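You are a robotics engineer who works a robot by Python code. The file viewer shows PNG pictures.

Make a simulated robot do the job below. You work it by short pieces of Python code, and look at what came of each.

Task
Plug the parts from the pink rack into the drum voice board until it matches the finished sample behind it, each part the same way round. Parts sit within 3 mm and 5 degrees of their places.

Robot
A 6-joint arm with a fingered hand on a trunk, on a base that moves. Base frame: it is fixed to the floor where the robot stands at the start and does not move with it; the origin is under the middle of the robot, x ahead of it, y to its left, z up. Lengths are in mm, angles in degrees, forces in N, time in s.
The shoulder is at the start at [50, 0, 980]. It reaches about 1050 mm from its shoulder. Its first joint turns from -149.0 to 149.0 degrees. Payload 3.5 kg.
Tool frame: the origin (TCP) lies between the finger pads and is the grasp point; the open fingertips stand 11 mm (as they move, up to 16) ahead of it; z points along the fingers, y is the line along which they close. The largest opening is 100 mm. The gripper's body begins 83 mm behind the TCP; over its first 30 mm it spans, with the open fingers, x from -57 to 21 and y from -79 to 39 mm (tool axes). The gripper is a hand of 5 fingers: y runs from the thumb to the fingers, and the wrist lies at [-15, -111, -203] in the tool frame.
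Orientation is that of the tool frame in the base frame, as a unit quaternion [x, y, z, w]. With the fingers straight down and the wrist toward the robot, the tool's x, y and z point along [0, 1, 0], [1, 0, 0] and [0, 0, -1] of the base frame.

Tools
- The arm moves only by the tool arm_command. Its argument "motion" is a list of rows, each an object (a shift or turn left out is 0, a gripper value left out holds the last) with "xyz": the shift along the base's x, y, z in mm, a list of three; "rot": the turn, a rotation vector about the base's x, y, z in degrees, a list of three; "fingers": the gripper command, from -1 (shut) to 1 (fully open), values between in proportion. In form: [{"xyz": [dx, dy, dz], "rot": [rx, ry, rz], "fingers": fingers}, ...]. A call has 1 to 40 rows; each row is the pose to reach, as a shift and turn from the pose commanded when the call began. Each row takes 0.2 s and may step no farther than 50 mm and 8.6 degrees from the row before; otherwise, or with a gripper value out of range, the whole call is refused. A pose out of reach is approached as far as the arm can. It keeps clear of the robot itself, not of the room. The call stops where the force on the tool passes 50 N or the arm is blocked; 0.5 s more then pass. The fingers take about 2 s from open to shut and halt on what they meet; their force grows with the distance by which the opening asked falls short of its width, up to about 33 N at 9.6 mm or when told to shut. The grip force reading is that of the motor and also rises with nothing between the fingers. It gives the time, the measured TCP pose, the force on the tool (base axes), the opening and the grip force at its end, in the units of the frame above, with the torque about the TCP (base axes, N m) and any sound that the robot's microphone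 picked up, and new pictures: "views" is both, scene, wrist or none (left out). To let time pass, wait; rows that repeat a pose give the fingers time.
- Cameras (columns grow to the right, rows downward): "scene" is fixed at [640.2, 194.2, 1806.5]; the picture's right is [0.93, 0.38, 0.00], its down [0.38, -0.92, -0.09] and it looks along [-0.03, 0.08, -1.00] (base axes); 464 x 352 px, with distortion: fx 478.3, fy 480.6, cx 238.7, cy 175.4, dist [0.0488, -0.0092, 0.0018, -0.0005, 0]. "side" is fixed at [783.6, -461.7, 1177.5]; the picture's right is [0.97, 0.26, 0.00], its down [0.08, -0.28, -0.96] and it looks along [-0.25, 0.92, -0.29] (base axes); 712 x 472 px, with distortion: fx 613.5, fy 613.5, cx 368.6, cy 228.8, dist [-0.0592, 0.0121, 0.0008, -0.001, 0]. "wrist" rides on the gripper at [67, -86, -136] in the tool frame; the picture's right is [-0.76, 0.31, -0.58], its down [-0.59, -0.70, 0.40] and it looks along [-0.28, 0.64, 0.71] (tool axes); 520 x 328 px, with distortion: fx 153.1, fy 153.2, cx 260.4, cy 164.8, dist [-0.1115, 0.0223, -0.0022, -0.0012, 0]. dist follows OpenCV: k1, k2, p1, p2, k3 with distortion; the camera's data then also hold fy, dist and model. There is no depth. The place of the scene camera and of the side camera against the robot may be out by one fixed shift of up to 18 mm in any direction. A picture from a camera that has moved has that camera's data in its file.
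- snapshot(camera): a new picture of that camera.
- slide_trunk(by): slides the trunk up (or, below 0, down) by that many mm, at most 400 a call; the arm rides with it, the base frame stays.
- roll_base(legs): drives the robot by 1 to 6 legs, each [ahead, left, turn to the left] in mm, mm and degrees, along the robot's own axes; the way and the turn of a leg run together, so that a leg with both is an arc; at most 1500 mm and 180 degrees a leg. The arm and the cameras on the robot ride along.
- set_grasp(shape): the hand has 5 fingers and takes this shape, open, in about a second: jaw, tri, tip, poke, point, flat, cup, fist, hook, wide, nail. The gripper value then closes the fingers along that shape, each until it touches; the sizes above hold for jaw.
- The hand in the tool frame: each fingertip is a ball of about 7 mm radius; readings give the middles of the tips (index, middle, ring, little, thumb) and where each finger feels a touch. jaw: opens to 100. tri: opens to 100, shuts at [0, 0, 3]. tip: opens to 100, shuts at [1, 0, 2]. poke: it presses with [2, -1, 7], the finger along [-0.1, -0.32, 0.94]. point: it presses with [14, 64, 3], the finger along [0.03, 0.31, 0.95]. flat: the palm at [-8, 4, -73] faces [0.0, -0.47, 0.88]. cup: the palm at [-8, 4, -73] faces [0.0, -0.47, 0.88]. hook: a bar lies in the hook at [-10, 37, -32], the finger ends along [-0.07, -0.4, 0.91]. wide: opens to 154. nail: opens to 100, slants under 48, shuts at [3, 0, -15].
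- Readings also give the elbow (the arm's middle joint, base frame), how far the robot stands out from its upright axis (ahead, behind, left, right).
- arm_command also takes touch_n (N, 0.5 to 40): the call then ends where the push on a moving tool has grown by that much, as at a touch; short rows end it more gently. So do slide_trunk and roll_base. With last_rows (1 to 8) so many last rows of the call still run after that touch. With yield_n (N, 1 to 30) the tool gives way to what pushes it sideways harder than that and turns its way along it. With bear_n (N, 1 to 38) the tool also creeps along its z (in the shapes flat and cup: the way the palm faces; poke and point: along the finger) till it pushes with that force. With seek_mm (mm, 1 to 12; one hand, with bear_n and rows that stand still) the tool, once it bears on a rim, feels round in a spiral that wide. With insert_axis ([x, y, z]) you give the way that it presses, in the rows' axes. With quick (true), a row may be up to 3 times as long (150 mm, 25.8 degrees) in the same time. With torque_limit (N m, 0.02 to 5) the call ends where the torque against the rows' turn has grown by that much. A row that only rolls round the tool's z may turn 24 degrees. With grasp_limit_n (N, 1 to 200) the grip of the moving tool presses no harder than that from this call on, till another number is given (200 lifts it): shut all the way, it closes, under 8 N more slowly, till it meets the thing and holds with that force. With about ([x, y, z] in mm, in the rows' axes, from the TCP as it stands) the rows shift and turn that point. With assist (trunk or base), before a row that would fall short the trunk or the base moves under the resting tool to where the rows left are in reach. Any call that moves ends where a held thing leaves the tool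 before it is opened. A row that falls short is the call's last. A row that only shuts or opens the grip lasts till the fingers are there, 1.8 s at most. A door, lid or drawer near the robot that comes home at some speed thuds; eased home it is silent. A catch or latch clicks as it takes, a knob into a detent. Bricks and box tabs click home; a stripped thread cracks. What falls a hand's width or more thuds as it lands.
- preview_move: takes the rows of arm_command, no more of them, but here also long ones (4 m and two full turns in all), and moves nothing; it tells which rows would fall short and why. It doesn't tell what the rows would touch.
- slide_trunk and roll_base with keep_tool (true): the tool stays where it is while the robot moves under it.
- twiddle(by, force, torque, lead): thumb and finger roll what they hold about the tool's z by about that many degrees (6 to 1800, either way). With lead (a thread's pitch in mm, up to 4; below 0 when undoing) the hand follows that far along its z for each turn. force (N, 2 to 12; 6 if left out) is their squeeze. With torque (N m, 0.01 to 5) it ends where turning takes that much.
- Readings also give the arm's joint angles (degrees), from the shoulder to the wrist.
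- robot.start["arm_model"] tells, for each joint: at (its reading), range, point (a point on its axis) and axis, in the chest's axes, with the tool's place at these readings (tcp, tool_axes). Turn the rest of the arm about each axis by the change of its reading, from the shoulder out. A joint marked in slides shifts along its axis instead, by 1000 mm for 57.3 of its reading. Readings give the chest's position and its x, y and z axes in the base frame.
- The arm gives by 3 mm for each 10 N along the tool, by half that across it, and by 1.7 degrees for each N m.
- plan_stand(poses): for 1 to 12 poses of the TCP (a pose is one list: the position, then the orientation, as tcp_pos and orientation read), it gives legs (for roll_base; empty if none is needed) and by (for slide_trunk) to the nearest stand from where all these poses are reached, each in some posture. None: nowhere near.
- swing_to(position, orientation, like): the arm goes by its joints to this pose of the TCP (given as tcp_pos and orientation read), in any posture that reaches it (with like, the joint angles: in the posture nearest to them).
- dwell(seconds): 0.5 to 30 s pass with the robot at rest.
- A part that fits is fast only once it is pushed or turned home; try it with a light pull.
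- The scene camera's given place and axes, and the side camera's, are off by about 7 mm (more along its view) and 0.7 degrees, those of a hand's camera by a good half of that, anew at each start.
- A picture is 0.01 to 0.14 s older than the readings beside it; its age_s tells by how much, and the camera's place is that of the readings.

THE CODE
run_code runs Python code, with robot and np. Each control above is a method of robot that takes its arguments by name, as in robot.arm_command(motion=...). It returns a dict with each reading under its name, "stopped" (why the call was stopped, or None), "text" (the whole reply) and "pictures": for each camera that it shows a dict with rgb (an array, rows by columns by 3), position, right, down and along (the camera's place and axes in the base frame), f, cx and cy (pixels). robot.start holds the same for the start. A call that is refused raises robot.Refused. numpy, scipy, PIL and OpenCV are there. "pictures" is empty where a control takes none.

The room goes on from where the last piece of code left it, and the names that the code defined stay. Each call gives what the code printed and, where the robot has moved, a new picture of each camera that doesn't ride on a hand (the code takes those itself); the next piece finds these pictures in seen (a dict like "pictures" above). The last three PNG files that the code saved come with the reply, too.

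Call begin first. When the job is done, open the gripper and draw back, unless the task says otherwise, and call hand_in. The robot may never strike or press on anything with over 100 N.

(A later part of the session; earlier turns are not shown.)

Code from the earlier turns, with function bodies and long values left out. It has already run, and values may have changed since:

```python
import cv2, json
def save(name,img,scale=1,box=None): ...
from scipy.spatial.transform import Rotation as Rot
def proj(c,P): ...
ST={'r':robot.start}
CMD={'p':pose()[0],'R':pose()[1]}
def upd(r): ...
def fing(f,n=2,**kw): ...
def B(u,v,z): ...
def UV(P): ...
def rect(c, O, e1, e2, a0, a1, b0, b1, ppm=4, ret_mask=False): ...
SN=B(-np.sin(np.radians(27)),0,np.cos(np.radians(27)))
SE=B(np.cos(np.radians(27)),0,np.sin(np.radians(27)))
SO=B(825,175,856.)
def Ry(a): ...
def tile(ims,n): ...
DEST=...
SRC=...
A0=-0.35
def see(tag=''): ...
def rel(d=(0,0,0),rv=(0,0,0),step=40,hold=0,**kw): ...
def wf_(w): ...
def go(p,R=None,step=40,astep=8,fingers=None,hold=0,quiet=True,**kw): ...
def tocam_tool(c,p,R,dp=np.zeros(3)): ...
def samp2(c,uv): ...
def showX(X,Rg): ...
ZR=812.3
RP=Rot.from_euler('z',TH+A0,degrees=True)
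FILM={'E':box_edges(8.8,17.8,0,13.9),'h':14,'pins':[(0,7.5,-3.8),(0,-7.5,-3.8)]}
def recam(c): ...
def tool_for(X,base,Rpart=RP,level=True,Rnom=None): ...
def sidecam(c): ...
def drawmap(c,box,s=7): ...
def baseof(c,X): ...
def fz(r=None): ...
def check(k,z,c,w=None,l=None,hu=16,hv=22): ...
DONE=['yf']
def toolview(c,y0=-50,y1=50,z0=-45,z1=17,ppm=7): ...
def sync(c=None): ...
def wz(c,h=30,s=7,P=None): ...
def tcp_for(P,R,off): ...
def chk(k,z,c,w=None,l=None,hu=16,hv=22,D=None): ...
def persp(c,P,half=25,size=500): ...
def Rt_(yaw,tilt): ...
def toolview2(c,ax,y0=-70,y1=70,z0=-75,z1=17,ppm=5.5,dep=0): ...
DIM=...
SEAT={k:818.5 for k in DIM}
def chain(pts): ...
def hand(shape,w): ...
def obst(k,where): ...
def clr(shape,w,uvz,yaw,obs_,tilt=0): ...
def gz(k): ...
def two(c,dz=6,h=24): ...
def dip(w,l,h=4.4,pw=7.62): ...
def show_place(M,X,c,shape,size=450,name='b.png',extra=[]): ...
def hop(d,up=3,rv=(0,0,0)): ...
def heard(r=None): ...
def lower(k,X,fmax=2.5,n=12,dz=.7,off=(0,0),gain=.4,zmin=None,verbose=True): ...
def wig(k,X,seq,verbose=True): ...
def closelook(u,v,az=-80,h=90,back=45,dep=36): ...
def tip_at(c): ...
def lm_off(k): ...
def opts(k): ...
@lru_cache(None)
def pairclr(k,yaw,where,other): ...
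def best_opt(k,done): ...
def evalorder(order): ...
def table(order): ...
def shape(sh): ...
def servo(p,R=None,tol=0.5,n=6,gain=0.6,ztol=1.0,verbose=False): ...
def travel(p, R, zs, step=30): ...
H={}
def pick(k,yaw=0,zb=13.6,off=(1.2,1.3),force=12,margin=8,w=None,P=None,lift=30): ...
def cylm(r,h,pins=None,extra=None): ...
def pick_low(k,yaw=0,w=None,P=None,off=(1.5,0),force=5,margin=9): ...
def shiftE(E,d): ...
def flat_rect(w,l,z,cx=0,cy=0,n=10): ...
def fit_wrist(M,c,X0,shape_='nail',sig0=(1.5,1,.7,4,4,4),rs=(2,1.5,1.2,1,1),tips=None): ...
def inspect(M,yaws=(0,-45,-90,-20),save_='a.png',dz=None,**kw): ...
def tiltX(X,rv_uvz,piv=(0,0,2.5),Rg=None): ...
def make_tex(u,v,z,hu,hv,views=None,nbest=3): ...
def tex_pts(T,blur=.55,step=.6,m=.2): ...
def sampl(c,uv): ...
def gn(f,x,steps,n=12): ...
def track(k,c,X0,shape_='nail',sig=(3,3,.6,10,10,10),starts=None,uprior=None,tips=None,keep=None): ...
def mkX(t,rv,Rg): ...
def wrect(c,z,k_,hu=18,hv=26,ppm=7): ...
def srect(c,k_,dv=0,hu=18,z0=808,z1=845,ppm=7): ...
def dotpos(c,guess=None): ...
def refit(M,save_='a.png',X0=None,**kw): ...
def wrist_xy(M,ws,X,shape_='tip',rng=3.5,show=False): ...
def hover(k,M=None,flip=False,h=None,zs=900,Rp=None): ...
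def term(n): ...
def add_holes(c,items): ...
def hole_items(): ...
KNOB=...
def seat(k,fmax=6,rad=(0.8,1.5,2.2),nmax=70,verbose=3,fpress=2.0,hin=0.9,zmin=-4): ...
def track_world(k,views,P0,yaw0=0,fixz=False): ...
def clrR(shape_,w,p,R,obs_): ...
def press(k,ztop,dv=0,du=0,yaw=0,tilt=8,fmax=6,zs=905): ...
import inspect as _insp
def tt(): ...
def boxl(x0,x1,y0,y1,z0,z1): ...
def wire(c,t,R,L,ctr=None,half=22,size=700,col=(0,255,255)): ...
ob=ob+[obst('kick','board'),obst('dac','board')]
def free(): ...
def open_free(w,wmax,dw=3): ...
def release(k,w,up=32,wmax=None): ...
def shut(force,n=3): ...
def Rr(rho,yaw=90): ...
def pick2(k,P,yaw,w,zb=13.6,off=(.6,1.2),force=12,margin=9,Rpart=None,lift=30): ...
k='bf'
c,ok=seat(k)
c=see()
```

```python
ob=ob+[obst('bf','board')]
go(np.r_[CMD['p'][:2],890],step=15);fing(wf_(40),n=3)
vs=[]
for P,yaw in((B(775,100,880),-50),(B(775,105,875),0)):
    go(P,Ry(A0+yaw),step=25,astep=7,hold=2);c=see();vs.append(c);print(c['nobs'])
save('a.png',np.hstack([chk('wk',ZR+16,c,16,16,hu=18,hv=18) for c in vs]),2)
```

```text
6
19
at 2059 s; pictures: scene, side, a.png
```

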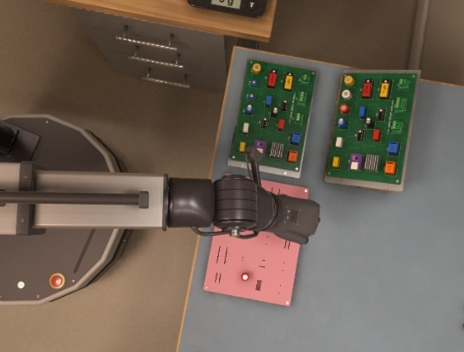

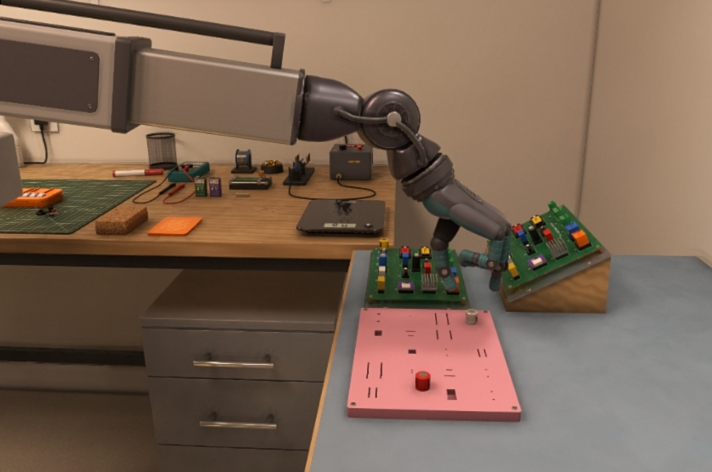

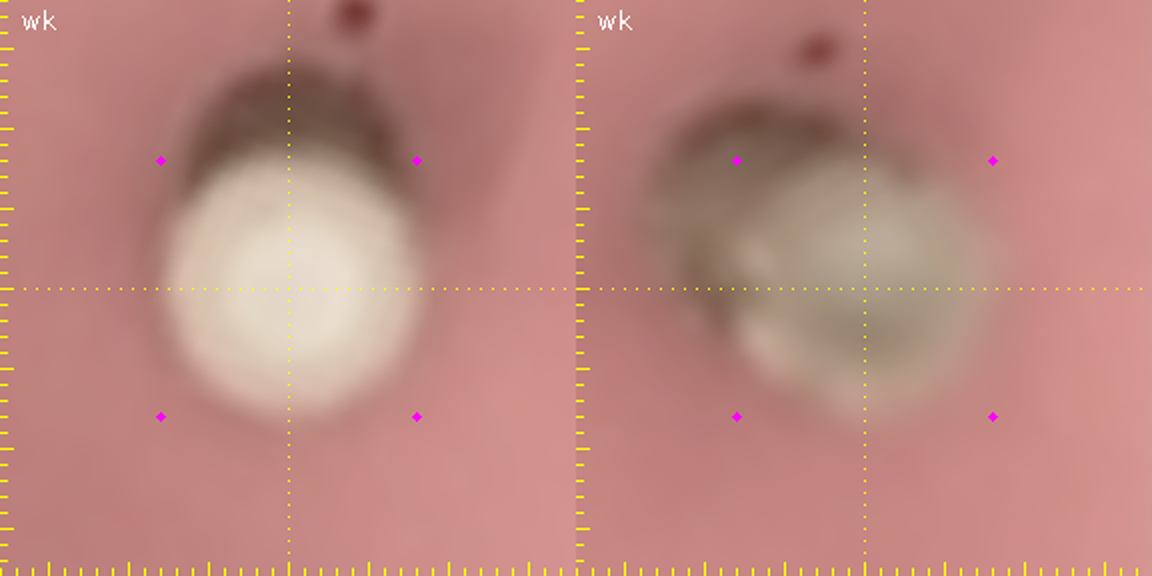

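```python
k='wk';pick2(k,B(778.2,122.8,ZR),0,16,zb=13.8,off=(.5,.8))
Xw=inspect(KNOB,sig0=(2,2,2,8,8,.01));print(tt(),H['X'][0])
```

```text
tips [0.1, 18.7, 3.5] [0.1, -20.1, 2.8] 22.2
at [ 0.26 -0.12 -0.06] 11 (22.2, 0.0, [], None)
shut (18.4, 12.5, [[0.9, 10.1, 2.4], [1.2, -5.4, 0.8]], None) [0.5, 13.5, 3.0] [-0.1, -10.3, 2.5] [0.14 0.09 0.03]
lift F [ 0.06  0.1  -0.12] (18.4, 12.2, [[0.8, 10.9, 3.1], [1.3, -5.3, 1.0]], None)
(18.4, 12.3, [[0.6, 11.2, 2.4], [1.3, -5.8, 1.2]], None)
(12.6, 11.9, [[1.4, 10.5, 3.9], [1.3, -5.2, 2.0]], None)
base in tool [ 0.67  1.65 13.79] tilt (u,v,z as held upright) [ 0.08 -0.13 -0.24]
base in tool [ 1.9   1.02 13.11] tilt (u,v,z as held upright) [-2.7   3.57 -0.24]
sd [0.33 0.29 0.21 0.53 0.43 0.01] view shifts 0.5962767801580985
(11.0, 12.3, [[2.3, 10.6, 3.5], [2.2, -4.7, 2.2]], None) [ 1.9   1.02 12.01]
at 2088 s; pictures: scene, side, a.png
```

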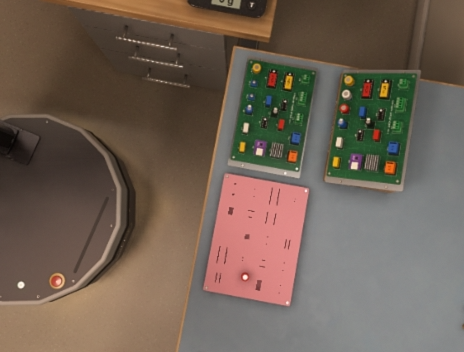

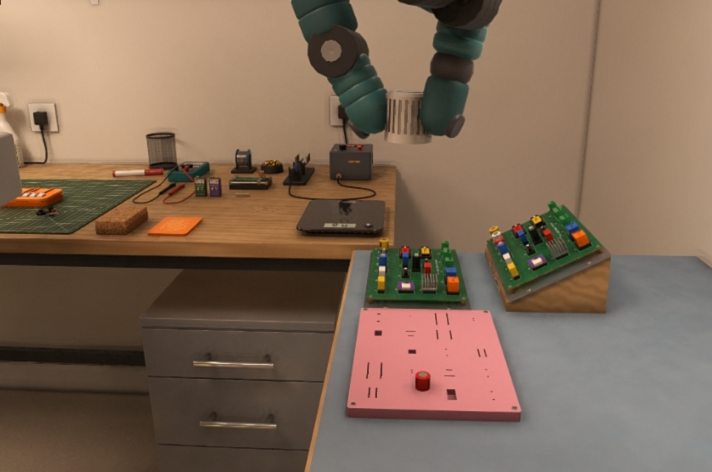

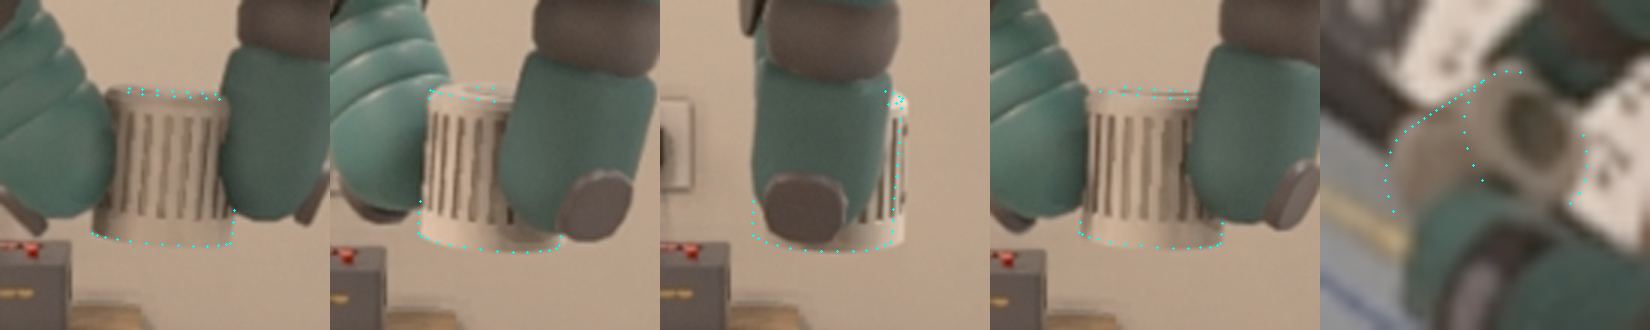

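```python
H['X']=mkX((2.7,1.6,12.7),(-.5,3,0),Ry(A0))
p,R=tool_for(H['X'],B(*DEST[k],SEAT[k]));obk=[o for o in ob if not(o[6] in('shaft','pot') and abs(o[1]-DEST[k][1])<3)];print('clear',[clrR('tip',w,p,R,obk) for w in(16,24,28)])
c=hover(k,KNOB,h=12);print(tt());c,ok=seat(k,hin=7);print(ok,tt())
save('a.png',np.hstack(two(c,dz=-8)))
```

```text
clear [(9.7, 'kick'), (6.2, 'kick'), (4.6, 'kick')]
wrist corr [0.25 0.5 ] [array([0., 1.]), array([-1.25,  1.25])] touch [[0.3, 11.1, 2.5], None, None, None, [-1.4, -5.1, 2.5]]
hover [ 1.1   0.47 13.05] 2 F [-0.23 -0.1   0.01]
(14.1, 12.1, [[0.5, 11.0, 3.2], [2.3, -4.5, 2.2]], None)
   >> heard: snap
in [-0.33  0.33 -0.47] F [-1.51 -0.98  0.54]
in [-0.7   0.43 -0.47] F [ 0.22 -0.36  0.64]
in [-0.8   0.25 -0.92] F [1.52 1.41 2.89]
steps 22 blocked at None seated [-0.82 -0.75 -0.83] [1.17 1.56 4.95]
True (15.0, 11.9, [[2.3, 11.2, 2.1], [1.0, -4.3, 2.3]], None)
at 2126 s; pictures: scene, side, a.png
```

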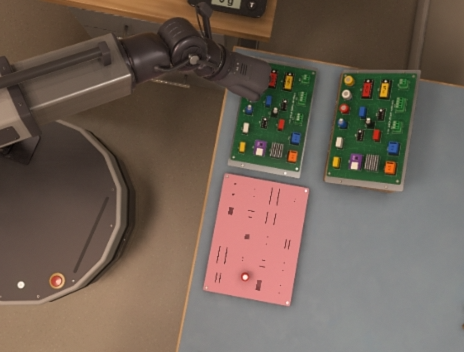

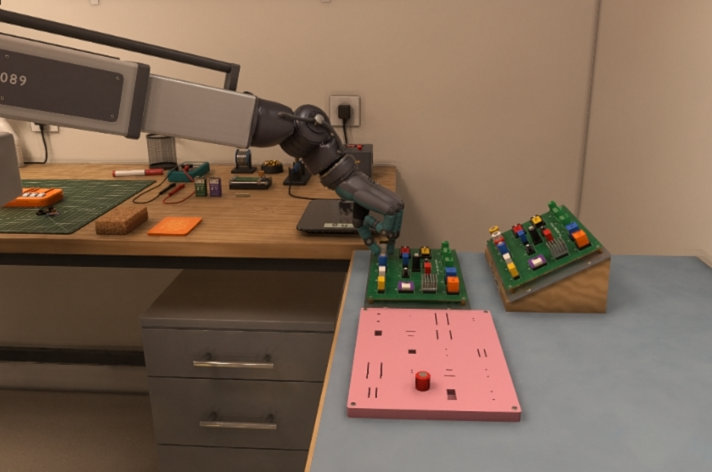

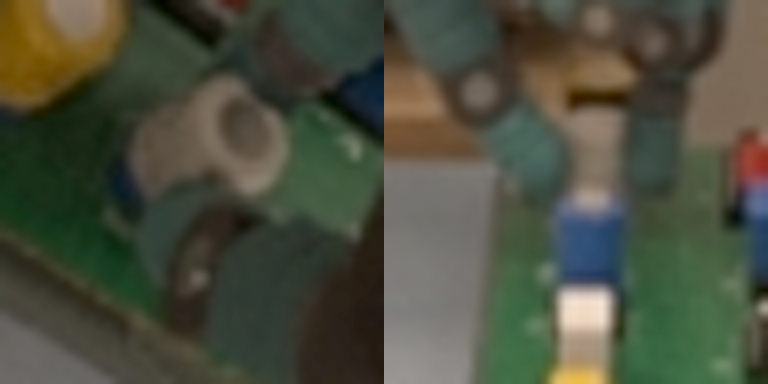

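```python
release(k,25,36,wmax=31);ob=ob+[obst('wk','board')]
c=see();save('b.png',wrect(c,835.8,'wk',hu=22,hv=22,ppm=10))
k='rk';pick2(k,B(708.0,-35.9,ZR),0,16,zb=13.8,off=(.7,.8))
Xw=inspect(KNOB,sig0=(2,2,2,8,8,.01));print(tt(),H['X'][0])
```

```text
open 25 (28.1, 0.1, [], None) [0.0, 20.1, 4.6] [0.0, -19.6, 2.1] [0.26 0.21 0.62] 
t 2132.4 p [653.91 350.84 864.9 ] F [-0.15 -0.68 -0.4 ] w 28.1 gf 0.0 tips [0.0, 20.1, 4.6] [0.0, -19.6, 2.1] [] 
tips [-0.1, 18.8, 4.2] [-0.1, -21.2, 2.4] 28.9
at [ 0.43 -0.53 -0.15] 14 (28.9, 0.0, [], None)
shut (10.7, 12.0, [[2.1, 9.4, 0.8], [1.2, -6.9, 1.7]], None) [1.9, 12.2, 2.7] [1.0, -12.1, 2.3] [ 0.04 -0.08  0.01]
lift F [0.19 0.05 0.38] (16.2, 5.4, [[2.1, 10.8, 1.7], [2.1, -6.0, 2.4]], None)
(16.5, 5.5, [[1.9, 10.3, 2.0], [1.6, -5.7, 2.4]], None)
Traceback (most recent call last):
  File "code150", line 3, in <module>
    k='rk';pick2(k,B(708.0,-35.9,ZR),0,16,zb=13.8,off=(.7,.8))
           ~~~~~^^^^^^^^^^^^^^^^^^^^^^^^^^^^^^^^^^^^^^^^^^^^^^
  File "code144", line 13, in pick2
    r=upd(robot.dwell(seconds=2));print(tt());assert r['gripper_force']>force*.6
                                                     ^^^^^^^^^^^^^^^^^^^^^^^^^^^
AssertionError
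at 2155 s; pictures: scene, side, b.png
```

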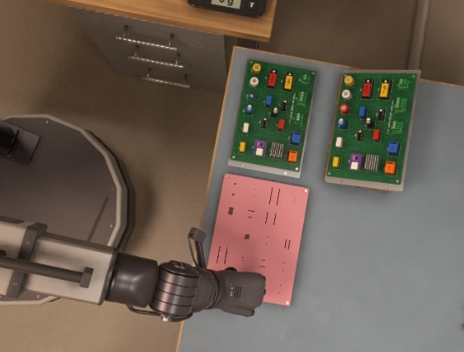

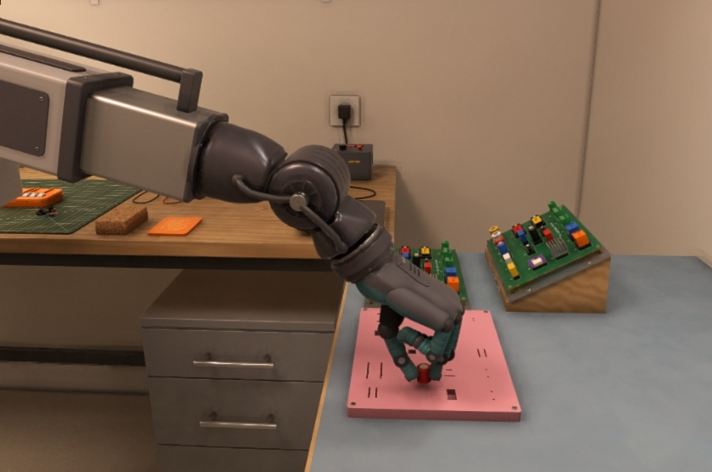

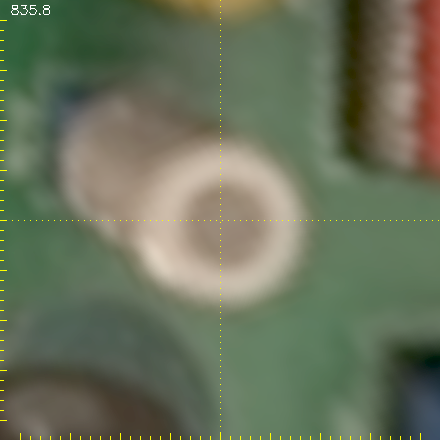

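```python
c=see();ims=two(c,dz=-8)
for i in range(12):
    r=rel([0,0,-.7],hold=2)
    if fz()[2]>.9: break
print(fz(),tt());release(None,27,30,wmax=36)
vs=[]
for P,yaw in((B(708,-55,872),0),(B(708,-30,875),-70),(B(725,-36,875),50)):
    go(P,Ry(A0+yaw),step=25,astep=7,hold=2);c=see();vs.append(c);print(c['nobs'])
SRC['rk']=(708.0,-35.9)
save('a.png',np.hstack([chk('rk',ZR+16,c,16,16,hu=18,hv=18) for c in vs]),1.5);save('b.png',np.hstack(ims))
```

```text
[ 0.48 -0.07  1.66] (16.6, 5.3, [[2.2, 10.3, 2.7], [1.9, -5.1, 2.2]], None)
open 27 (23.1, 0.1, [], None) [0.9, 16.5, 1.9] [1.2, -16.4, 1.8] [0.24 0.01 0.52] 
t 2169.2 p [706.84 -37.01 854.  ] F [ 0.4  -1.01  0.8 ] w 30.2 gf 0.1 tips [-0.4, 19.7, 3.0] [-0.2, -21.4, 3.2] [] 
18
10
10
at 2177 s; pictures: scene, side, a.png, b.png
```

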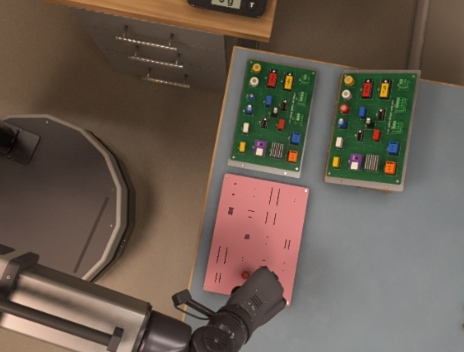

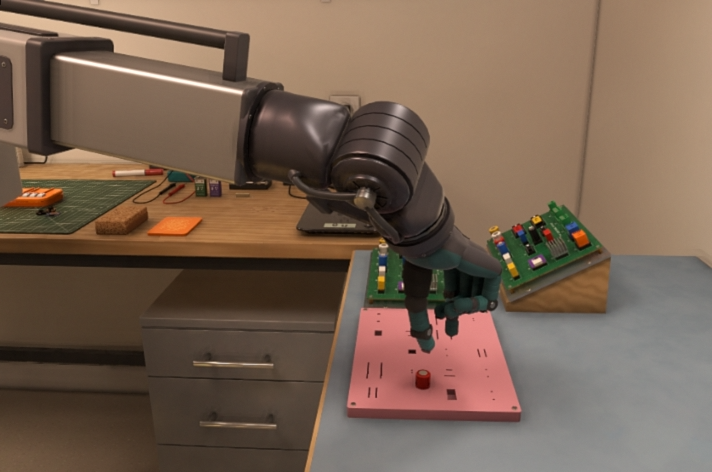

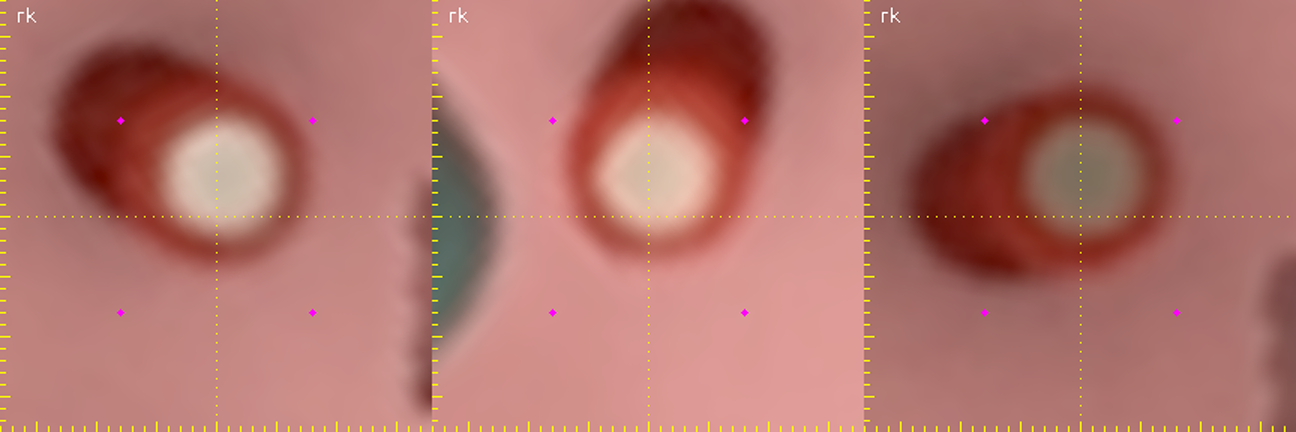

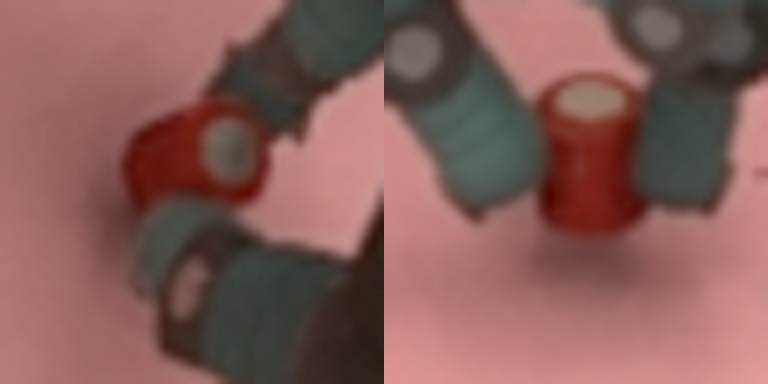

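```python
k='rk';pick2(k,B(708.4,-32.5,ZR),0,16,zb=13.8,off=(-.2,.8),force=10)
Xw=inspect(KNOB,sig0=(2,2,2,8,8,.01),yaws=(0,-45,-90));print(tt(),H['X'][0])
```

```text
tips [0.3, 18.7, 4.1] [-0.7, -19.9, 3.0] 23.9
at [-0.24  0.34 -0.43] 13 (23.9, 0.0, [], None)
shut (17.7, 4.9, [], None) [0.4, 24.0, 3.3] [0.5, -7.4, 3.4] [ 0.11 -0.04  0.38]
shut (11.3, 7.0, [[0.6, 13.9, 1.6], [0.5, -0.7, 2.5]], None) [1.1, 19.4, 3.2] [1.0, -7.3, 3.1] [-0.1   0.16  0.01]
shut (11.8, 9.2, [[-0.8, 15.4, 2.7], [-0.9, -0.8, 2.5]], None) [0.0, 18.9, 4.3] [1.8, -4.4, 2.5] [-0.12  0.09 -0.08]
lift F [-0.29  0.46  0.32] (10.6, 10.3, [[0.0, 14.8, 3.2], [-0.4, 0.6, 2.0]], None)
(10.8, 9.7, [[0.1, 15.3, 3.0], [-1.5, 0.4, 2.4]], None)
(9.1, 10.2, [[0.8, 14.8, 1.9], [0.3, 0.0, 0.9]], None)
base in tool [-0.51  6.4  13.36] tilt (u,v,z as held upright) [-0.02  0.05 -0.06]
base in tool [-4.66  7.38 13.48] tilt (u,v,z as held upright) [ 0.74  2.56 -0.06]
sd [0.32 0.33 0.24 0.32 0.41 0.01] view shifts 0.2672476857030298
(10.8, 4.6, [[-1.5, 14.3, 3.8], [-1.1, 0.0, 1.1]], None) [-4.66  7.38 12.87]
at 2215 s; pictures: scene, side, a.png
```

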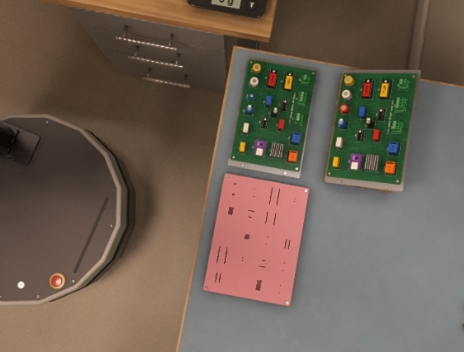

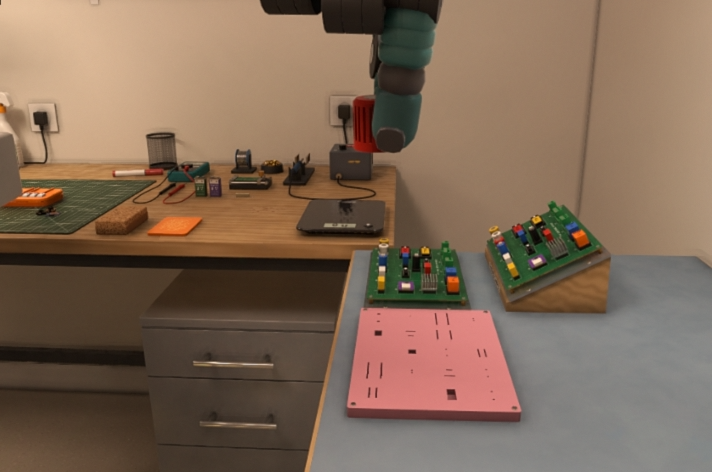

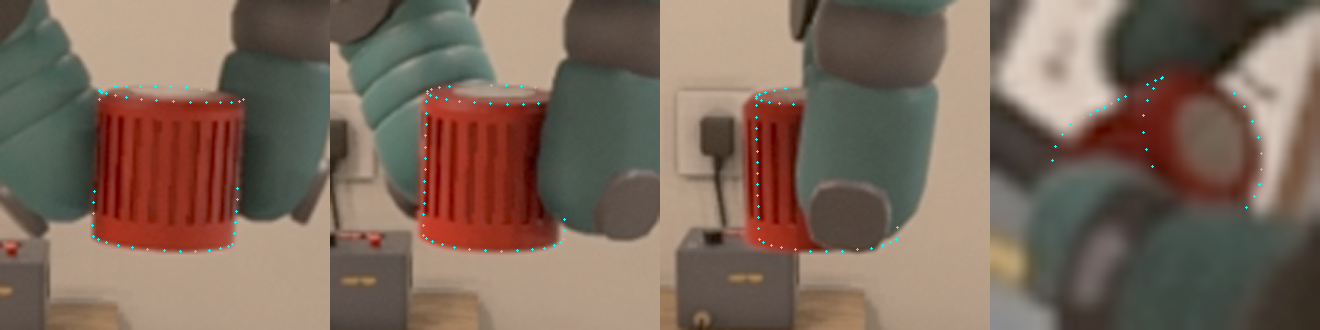

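```python
r=go(B(725,-10,833),step=42,hold=1,grasp_limit_n=3.5);print(tt(),UV(CMD['p']))
if not r['stopped']:
    r=rel([0,0,-5],step=2.5,hold=1);print(fz(),tt())
    for i in range(8):
        r=rel([0,0,-.8],hold=2)
        if fz()[2]>.9 or r['stopped']: break
c=see();print(UV(c['p']),fz(),tt());save('b.png',np.hstack(two(c,dz=-8)))
```

```text
(7.9, 3.3, [[-0.9, 13.8, 3.4], [-2.0, 0.4, 2.3]], None) [725. -10. 833.]
[ 0.17  0.78 -0.1 ] (7.9, 2.7, [[-0.4, 13.9, 2.3], [-1.9, 0.9, 2.8]], None)
[724.47  -9.27 824.17] [0.33 0.27 1.77] (9.2, 2.9, [[-1.3, 14.1, 3.1], [1.8, -1.8, 6.0]], None)
at 2221 s; pictures: scene, side, b.png
```

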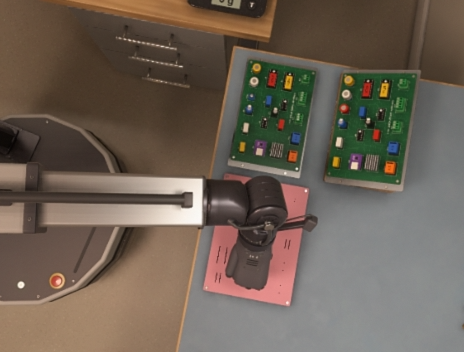

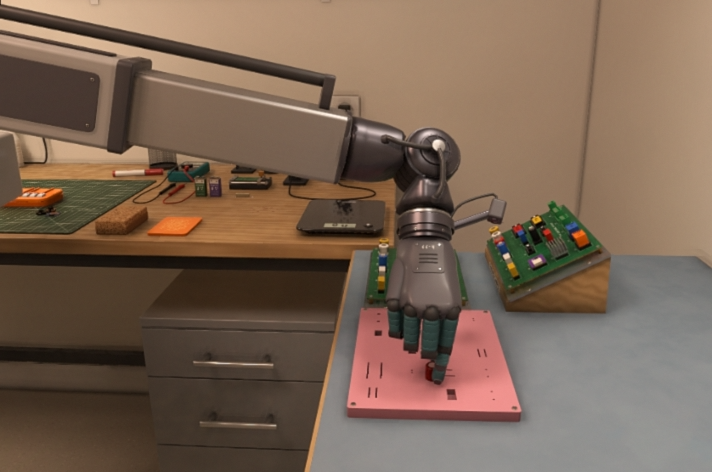

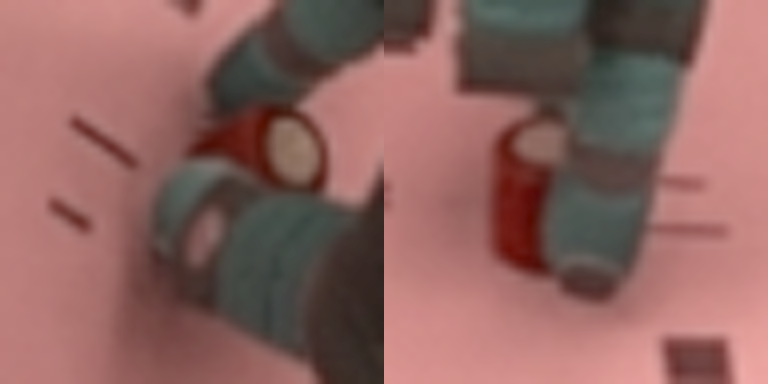

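```python
rel([0,0,.5],hold=2);release(None,32,30,wmax=41)
vs=[]
for P,yaw in((B(718,-10,875),-70),(B(735,-16,875),50),(B(718,-35,872),0)):
    go(P,Ry(A0+yaw),step=25,astep=7,hold=2);c=see();vs.append(c);print(c['nobs'])
SRC['rk']=(719.0,-16.0)
save('a.png',np.hstack([chk('rk',ZR+16,c,16,16,hu=18,hv=18) for c in vs]),1.5)
```

```text
open 32 (30.3, 0.1, [], None) [1.3, 22.9, 3.6] [-0.3, -23.6, 3.2] [-0.13 -0.25  0.9 ] 
t 2228.3 p [723.7  -10.16 854.6 ] F [-0.41 -0.01  0.3 ] w 30.1 gf 0.1 tips [1.3, 22.9, 3.6] [-0.3, -23.6, 3.2] [] 
8
13
18
at 2236 s; pictures: scene, side, a.png
```

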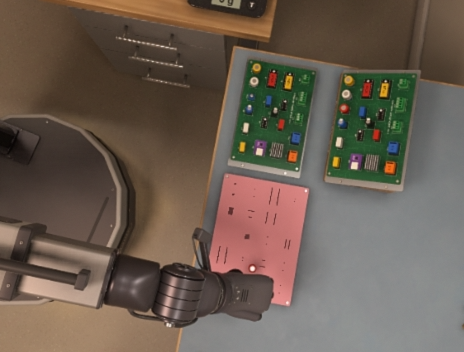

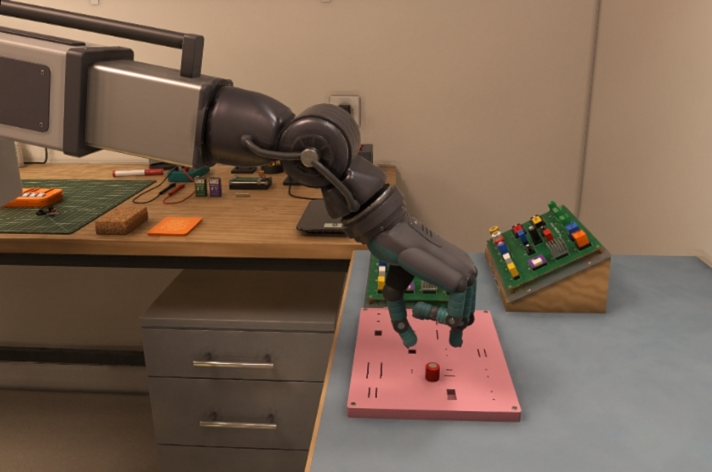

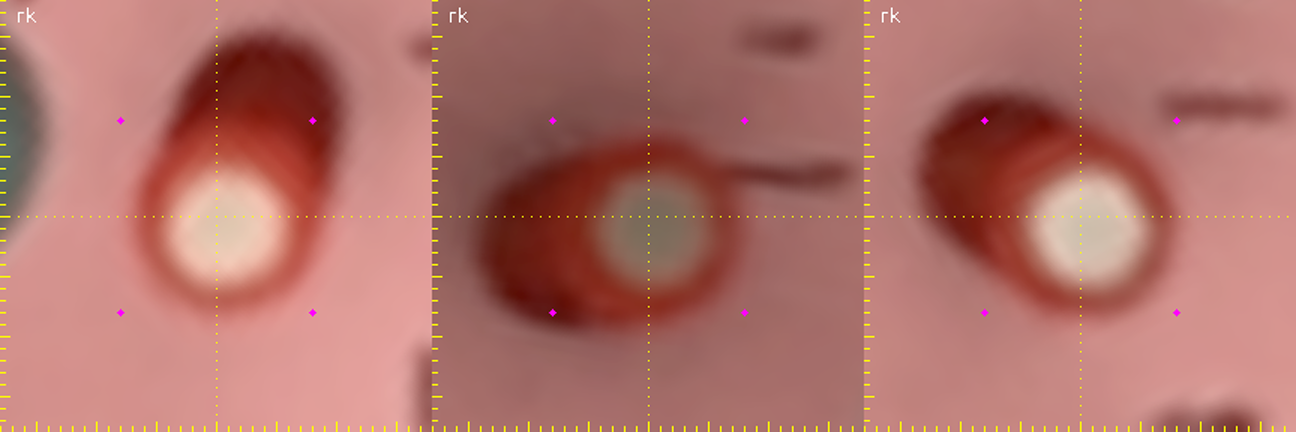

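```python
def knob_xy(c,X):
    ct=tocam_tool(c,c['p'],c['R']);o=X[0]+X[1].apply([0,0,16]);ppm=6
    im=rect(ct,o,np.array([1.,0,0]),np.array([0,1.,0]),-13,13,-13,13,ppm).astype(np.float32)
    g=im[...,1]/(im[...,0]+8);red=np.clip((.6-g)/.3,0,1)
    yy,xx=np.mgrid[-45:46,-45:46]/ppm;rr=np.hypot(xx,yy);K=((rr>5.5)&(rr<7.2)).astype(np.float32);K/=K.sum();K2=(rr<4.2).astype(np.float32);K-=K2/K2.sum()
    S=cv2.filter2D(red,-1,K,borderType=cv2.BORDER_REPLICATE);S[:30]=S[-30:]=-9;S[:,:30]=S[:,-30:]=-9
    i,j=np.unravel_index(S.argmax(),S.shape);return np.array([j/ppm-13,13-i/ppm]),float(S.max())
k='rk';P=B(719.5,-17.1,ZR);R=Ry(A0);p=tcp_for(P,R,[.35,.8,13.8])
fing(wf_(40),n=3,grasp_limit_n=12);fing(wf_(24),n=3)
go(p+[0,0,20],R,step=8,hold=2);c=servo(p+[0,0,20],R,tol=.7,n=3)
r=go(CMD['p']+[0,0,-19],step=1.5,touch_n=4);assert not r['stopped']
c=servo(p,R,tol=.3,ztol=.6,n=8,gain=.5);print('at',UV(c['p']-p),c['nobs'],tt())
X=(c['R'].inv().apply(P-c['p']),c['R'].inv()*RP);print('before',X[0],knob_xy(c,X))
r=fing(wf_(19),n=3);print(tt(),r['fingertips'][0],r['fingertips'][4])
assert shut(5);c=see();print('shut',knob_xy(c,X));ims=two(c,dz=-8)[:1]
r=rel([0,0,5],step=1.2,hold=2);print('lift',tt())
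for i in range(3):
    r=upd(robot.dwell(seconds=2.5));c=see();print(knob_xy(c,X),tt())
save('a.png',np.hstack(ims+two(c,dz=-8)))
```

```text
at [-0.39  0.3  -0.1 ] 14 (27.9, 0.0, [], None)
before [ 0.02  1.17 13.7 ] (array([ 0.5 , -0.17]), 0.9068859815597534)
(18.3, 0.1, [], None) [0.1, 16.9, 2.4] [-1.0, -16.2, 3.6]
shut (21.2, 5.4, [[1.0, 8.1, 3.0], [1.0, -7.8, 1.7]], None) [1.1, 13.0, 3.4] [-0.3, -12.8, 1.8] [ 0.05 -0.12  0.  ]
shut (array([ 0.33, -0.33]), 0.9069179892539978)
lift (21.2, 5.1, [[1.1, 7.8, 2.3], [0.7, -7.8, 1.3]], None)
(array([ 0.33, -0.33]), 0.9041133522987366) (21.2, 4.8, [[1.4, 8.2, 2.7], [1.2, -7.5, 2.1]], None)
(array([ 0.67, -0.33]), 0.8948079943656921) (21.1, 5.0, [[0.9, 7.5, 3.2], [0.8, -6.4, 2.6]], None)
(array([ 0.67, -0.33]), 0.8946821689605713) (21.0, 5.0, [[1.4, 8.2, 3.1], [1.2, -6.4, 2.9]], None)
at 2265 s; pictures: scene, side, a.png
```

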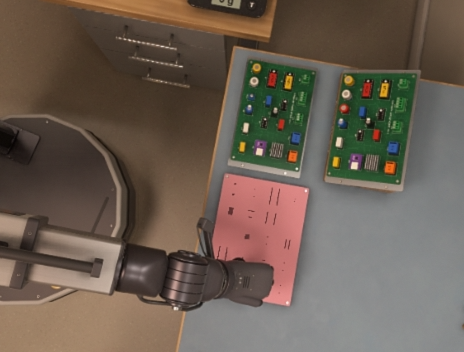

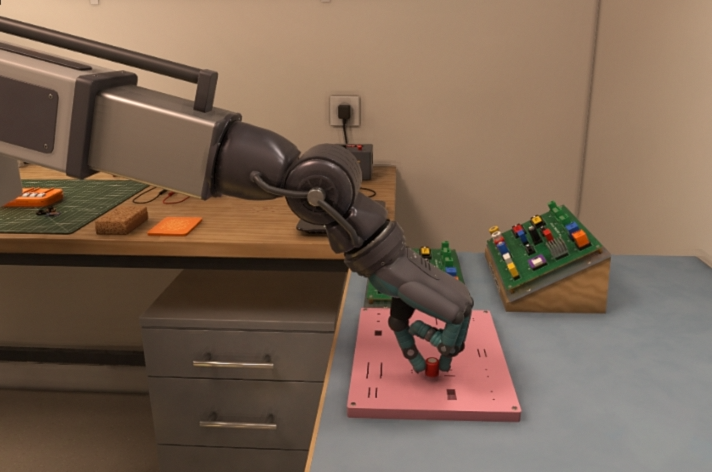

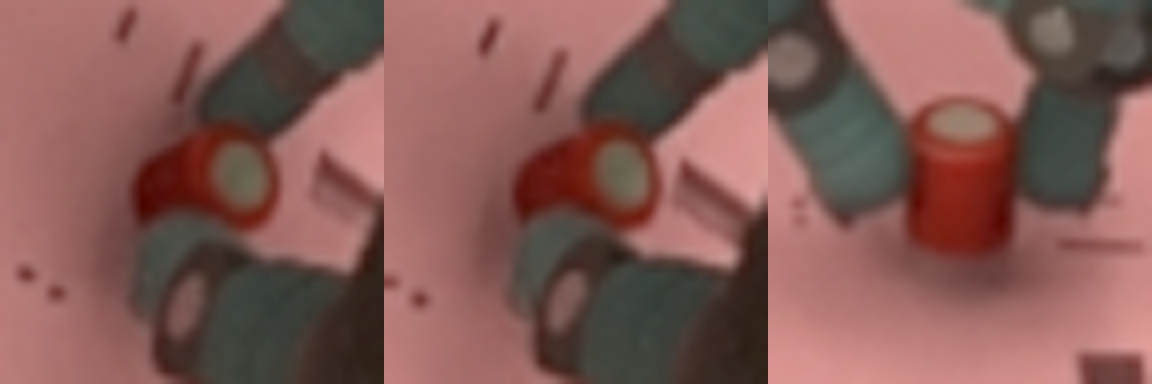

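```python
H.update(k=k,X0=X,X=X,yaw=0)
p,R=tool_for(X,B(*DEST[k],SEAT[k]+12.5));obk=[o for o in ob if not(o[6] in('shaft','pot') and abs(o[1]-DEST[k][1])<3)];print('clear',[clrR('tip',w,p-[0,0,13],R,obk) for w in(16,24,28)])
r=go(np.r_[CMD['p'][:2],866],step=8);assert not r['stopped']
r=go(np.r_[p[:2],866],R,step=22,hold=2);print(tt());assert not r['stopped']
c=see();sync(c);d,s=knob_xy(c,X);print(d,s,c['nobs']);assert np.abs(d).max()<2.5
r=go(p+[0,0,3],R,step=4,hold=2,touch_n=4);assert not r['stopped']
c=see();d2,s=knob_xy(c,X);print(d2,s,c['nobs']);X=(X[0]+[*(d2*.9),0],X[1]);H['X']=X
p,R=tool_for(X,B(*DEST[k],SEAT[k]+12.3));sync(c);go(p,R,hold=2);c=servo(p,R,tol=.45,n=5,gain=.5)
print('hover',baseof(c,X)-[*DEST[k],SEAT[k]],c['nobs'],fz())
c,ok=seat(k,hin=7,fmax=4.5);print(ok,tt(),knob_xy(c,X))
save('a.png',np.hstack(two(c,dz=-8)))
```

```text
clear [(10.4, 'bf'), (6.4, 'bf'), (4.4, 'bf')]
(10.7, 5.3, [[0.8, 7.5, 2.5], [0.5, -9.0, 3.0]], None)
[ 0.83 -1.33] 0.8193178772926331 6
[ 1.17 -1.5 ] 0.7599267959594727 6
hover [-0.21 -0.11 13.23] 6 [-0.01  0.1  -0.06]
   >> heard: snap
in [0.03 0.28 0.62] F [-0.13  0.06  0.59]
in [-0.81  0.23  0.93] F [ 0.33 -0.07  1.75]
in [-0.6   0.53  0.32] F [-1.03 -0.12  2.68]
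steps 19 blocked at None seated [-0.5   0.54 -1.31] [0.2  0.01 4.58]
True (11.9, 4.8, [[0.5, 7.7, 1.3], [-0.2, -7.8, 2.7]], None) (array([-1.5 ,  1.83]), 0.7965962290763855)
at 2293 s; pictures: scene, side, a.png
```

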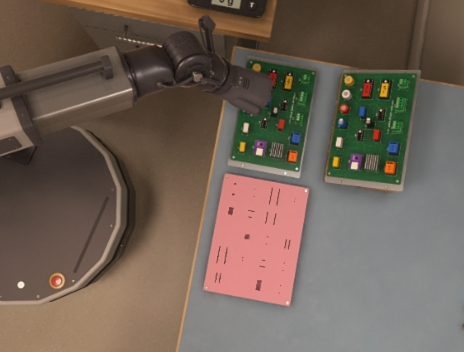

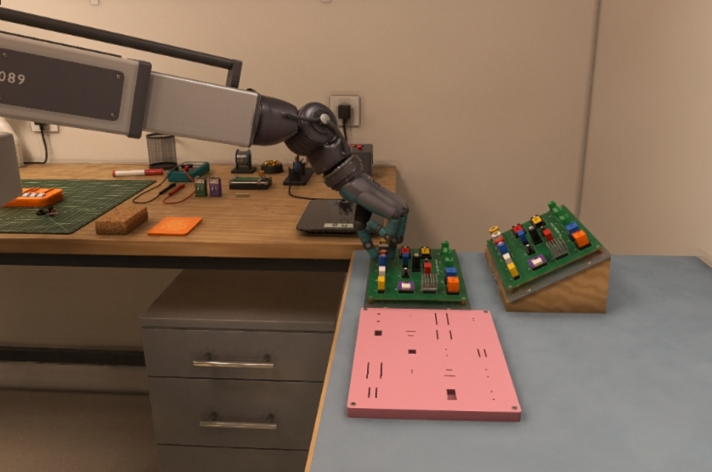

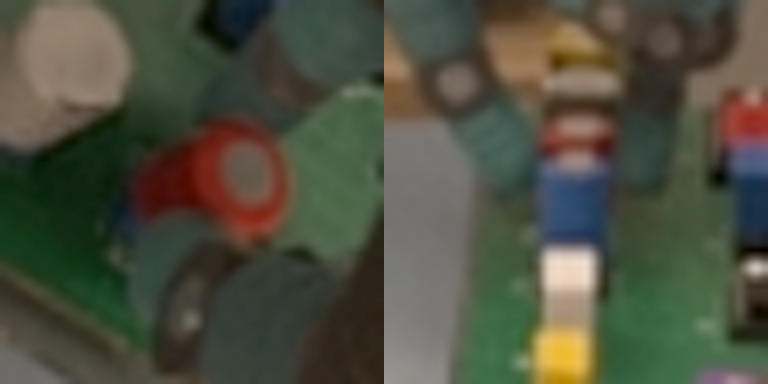

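```python
release(k,25,38,wmax=31);ob=ob+[obst('rk','board')];print(len(DONE),DONE)
go(np.r_[CMD['p'][:2],930],step=15);go(B(720,160,930),Ry(A0),step=25,hold=2);c=see();print(c['nobs'])
save('a.png',c['rgb'],3)
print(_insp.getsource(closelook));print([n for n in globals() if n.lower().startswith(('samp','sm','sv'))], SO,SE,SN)
```

```text
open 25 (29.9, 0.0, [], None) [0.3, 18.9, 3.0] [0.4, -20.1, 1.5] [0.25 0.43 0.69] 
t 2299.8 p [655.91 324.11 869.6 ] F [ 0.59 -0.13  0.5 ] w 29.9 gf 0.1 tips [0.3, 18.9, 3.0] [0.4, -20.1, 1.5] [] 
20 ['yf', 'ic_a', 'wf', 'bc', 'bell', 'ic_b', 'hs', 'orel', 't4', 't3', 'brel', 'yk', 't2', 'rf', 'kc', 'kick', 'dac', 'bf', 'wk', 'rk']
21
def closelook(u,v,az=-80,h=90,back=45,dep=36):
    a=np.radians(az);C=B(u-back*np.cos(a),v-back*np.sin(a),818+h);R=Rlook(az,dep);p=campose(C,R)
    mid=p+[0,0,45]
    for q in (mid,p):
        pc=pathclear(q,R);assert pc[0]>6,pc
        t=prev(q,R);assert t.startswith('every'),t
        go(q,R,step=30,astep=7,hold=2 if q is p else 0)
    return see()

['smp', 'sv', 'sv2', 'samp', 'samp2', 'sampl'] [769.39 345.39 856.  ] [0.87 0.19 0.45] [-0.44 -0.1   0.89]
at 2303 s; pictures: scene, side, a.png
```

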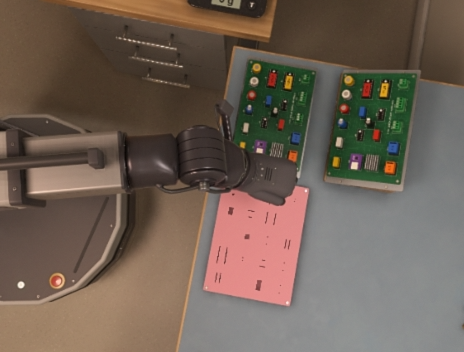

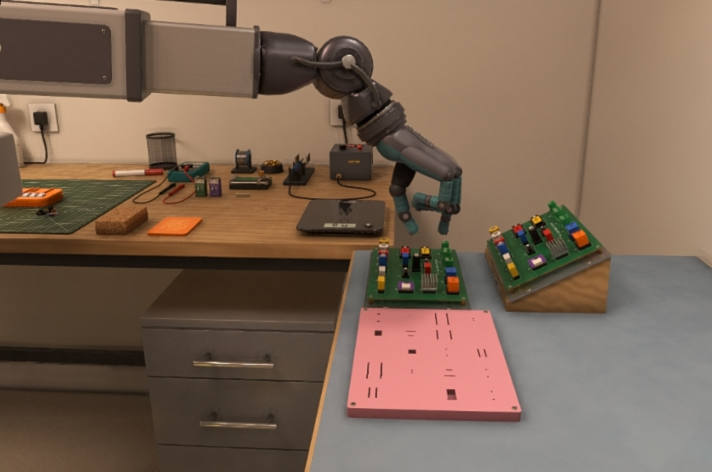

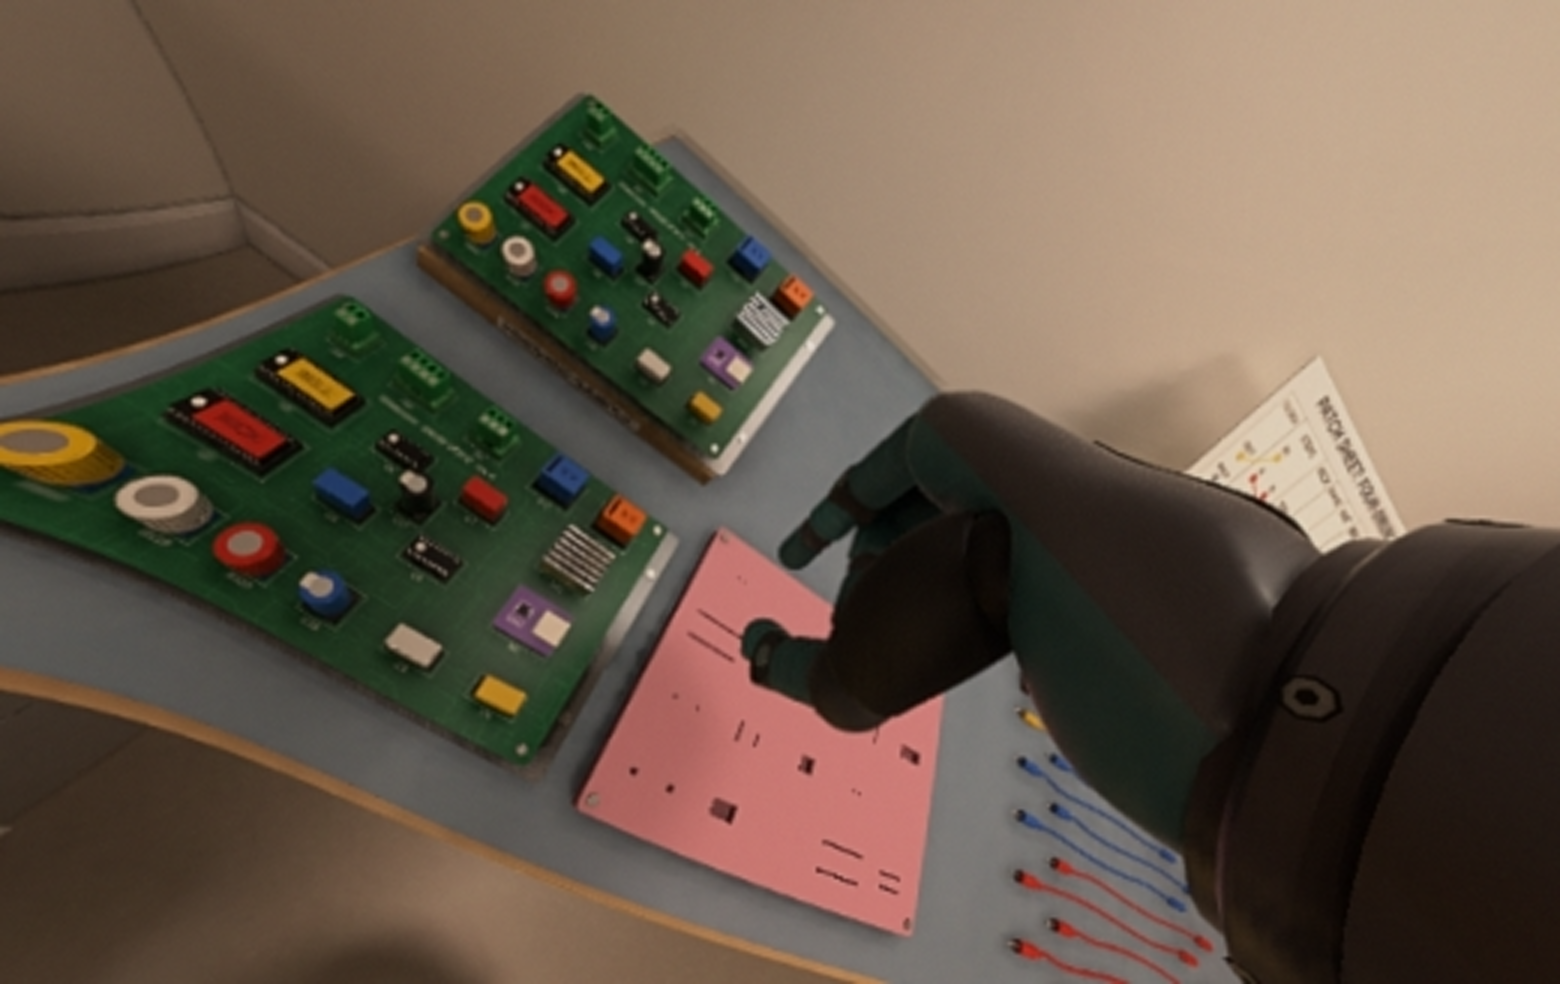

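```python
shape('tip');fing(wf_(10),n=3)
CL=[]
for u,v,az,h,back in((675,225,-80,85,25),(745,230,-80,85,25),(745,295,-80,100,25),(680,290,-80,100,25),(680,345,-60,110,20),(745,355,-80,115,20)):
    try:
        c=closelook(u,v,az=az,h=h,back=back);CL.append(c);print(c['nobs'],UV(c['position']))
    except AssertionError as e: print('skip',u,v,e)
ks=['yf','wf','bc','rk','wk','yk','dac','ic_a','bf','kick','hs','rf','kc','ic_b','bell','orel','brel','t3','t4','t2']
def ztop(k): return SEAT[k]+(1.6 if k=='dac' else DIM[k][2])
def best(k,views,n=1):
    P=B(*DEST[k],ztop(k));S=[]
    for c in views:
        q=proj(c,P)[0];d=P-c['position'];ca=(d@c['along'])/np.linalg.norm(d)
        if ca>.3 and 25<q[0]<330 and 25<q[1]<303: S.append((np.linalg.norm(d)/(-d[2]/np.linalg.norm(d))**1.5,len(S),c))
    return [s[2] for s in sorted(S)[:n]]
ims=[]
for k_ in ks:
    b=best(k_,CL)
    ims.append(chk(k_,ztop(k_),b[0],DIM[k_][0],DIM[k_][1],hu=16,hv=21,D=DEST) if b else np.zeros((336,256,3),np.uint8))
save('a.png',tile(ims[:10],5),1.3);save('b.png',tile(ims[10:],5),1.3)
```

```text
4 [670.69 249.61 896.78]
2 [741.01 253.84 898.39]
3 [739.34 318.05 913.07]
5 [674.56 313.55 911.73]
15 [670.42 361.3  923.71]
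skip 745 355 would fall short: row 1, 2 (row 1: joint 3 at its end (1 is at the shoulder); short by 23.0 mm and 0.0 degrees; the last pose is in reach with the trunk moved by -50.0 mm; with assist the robot looks for a place from which the rows are in reach)
fingertips at the last pose, as now bent (base frame): [[707.0, 357.0, 887.0], [698.0, 384.0, 920.0], [699.0, 384.0, 938.0], [705.0, 384.0, 949.0], [684.0, 360.0, 896.0]]
at 2328 s; pictures: scene, side, a.png, b.png
```

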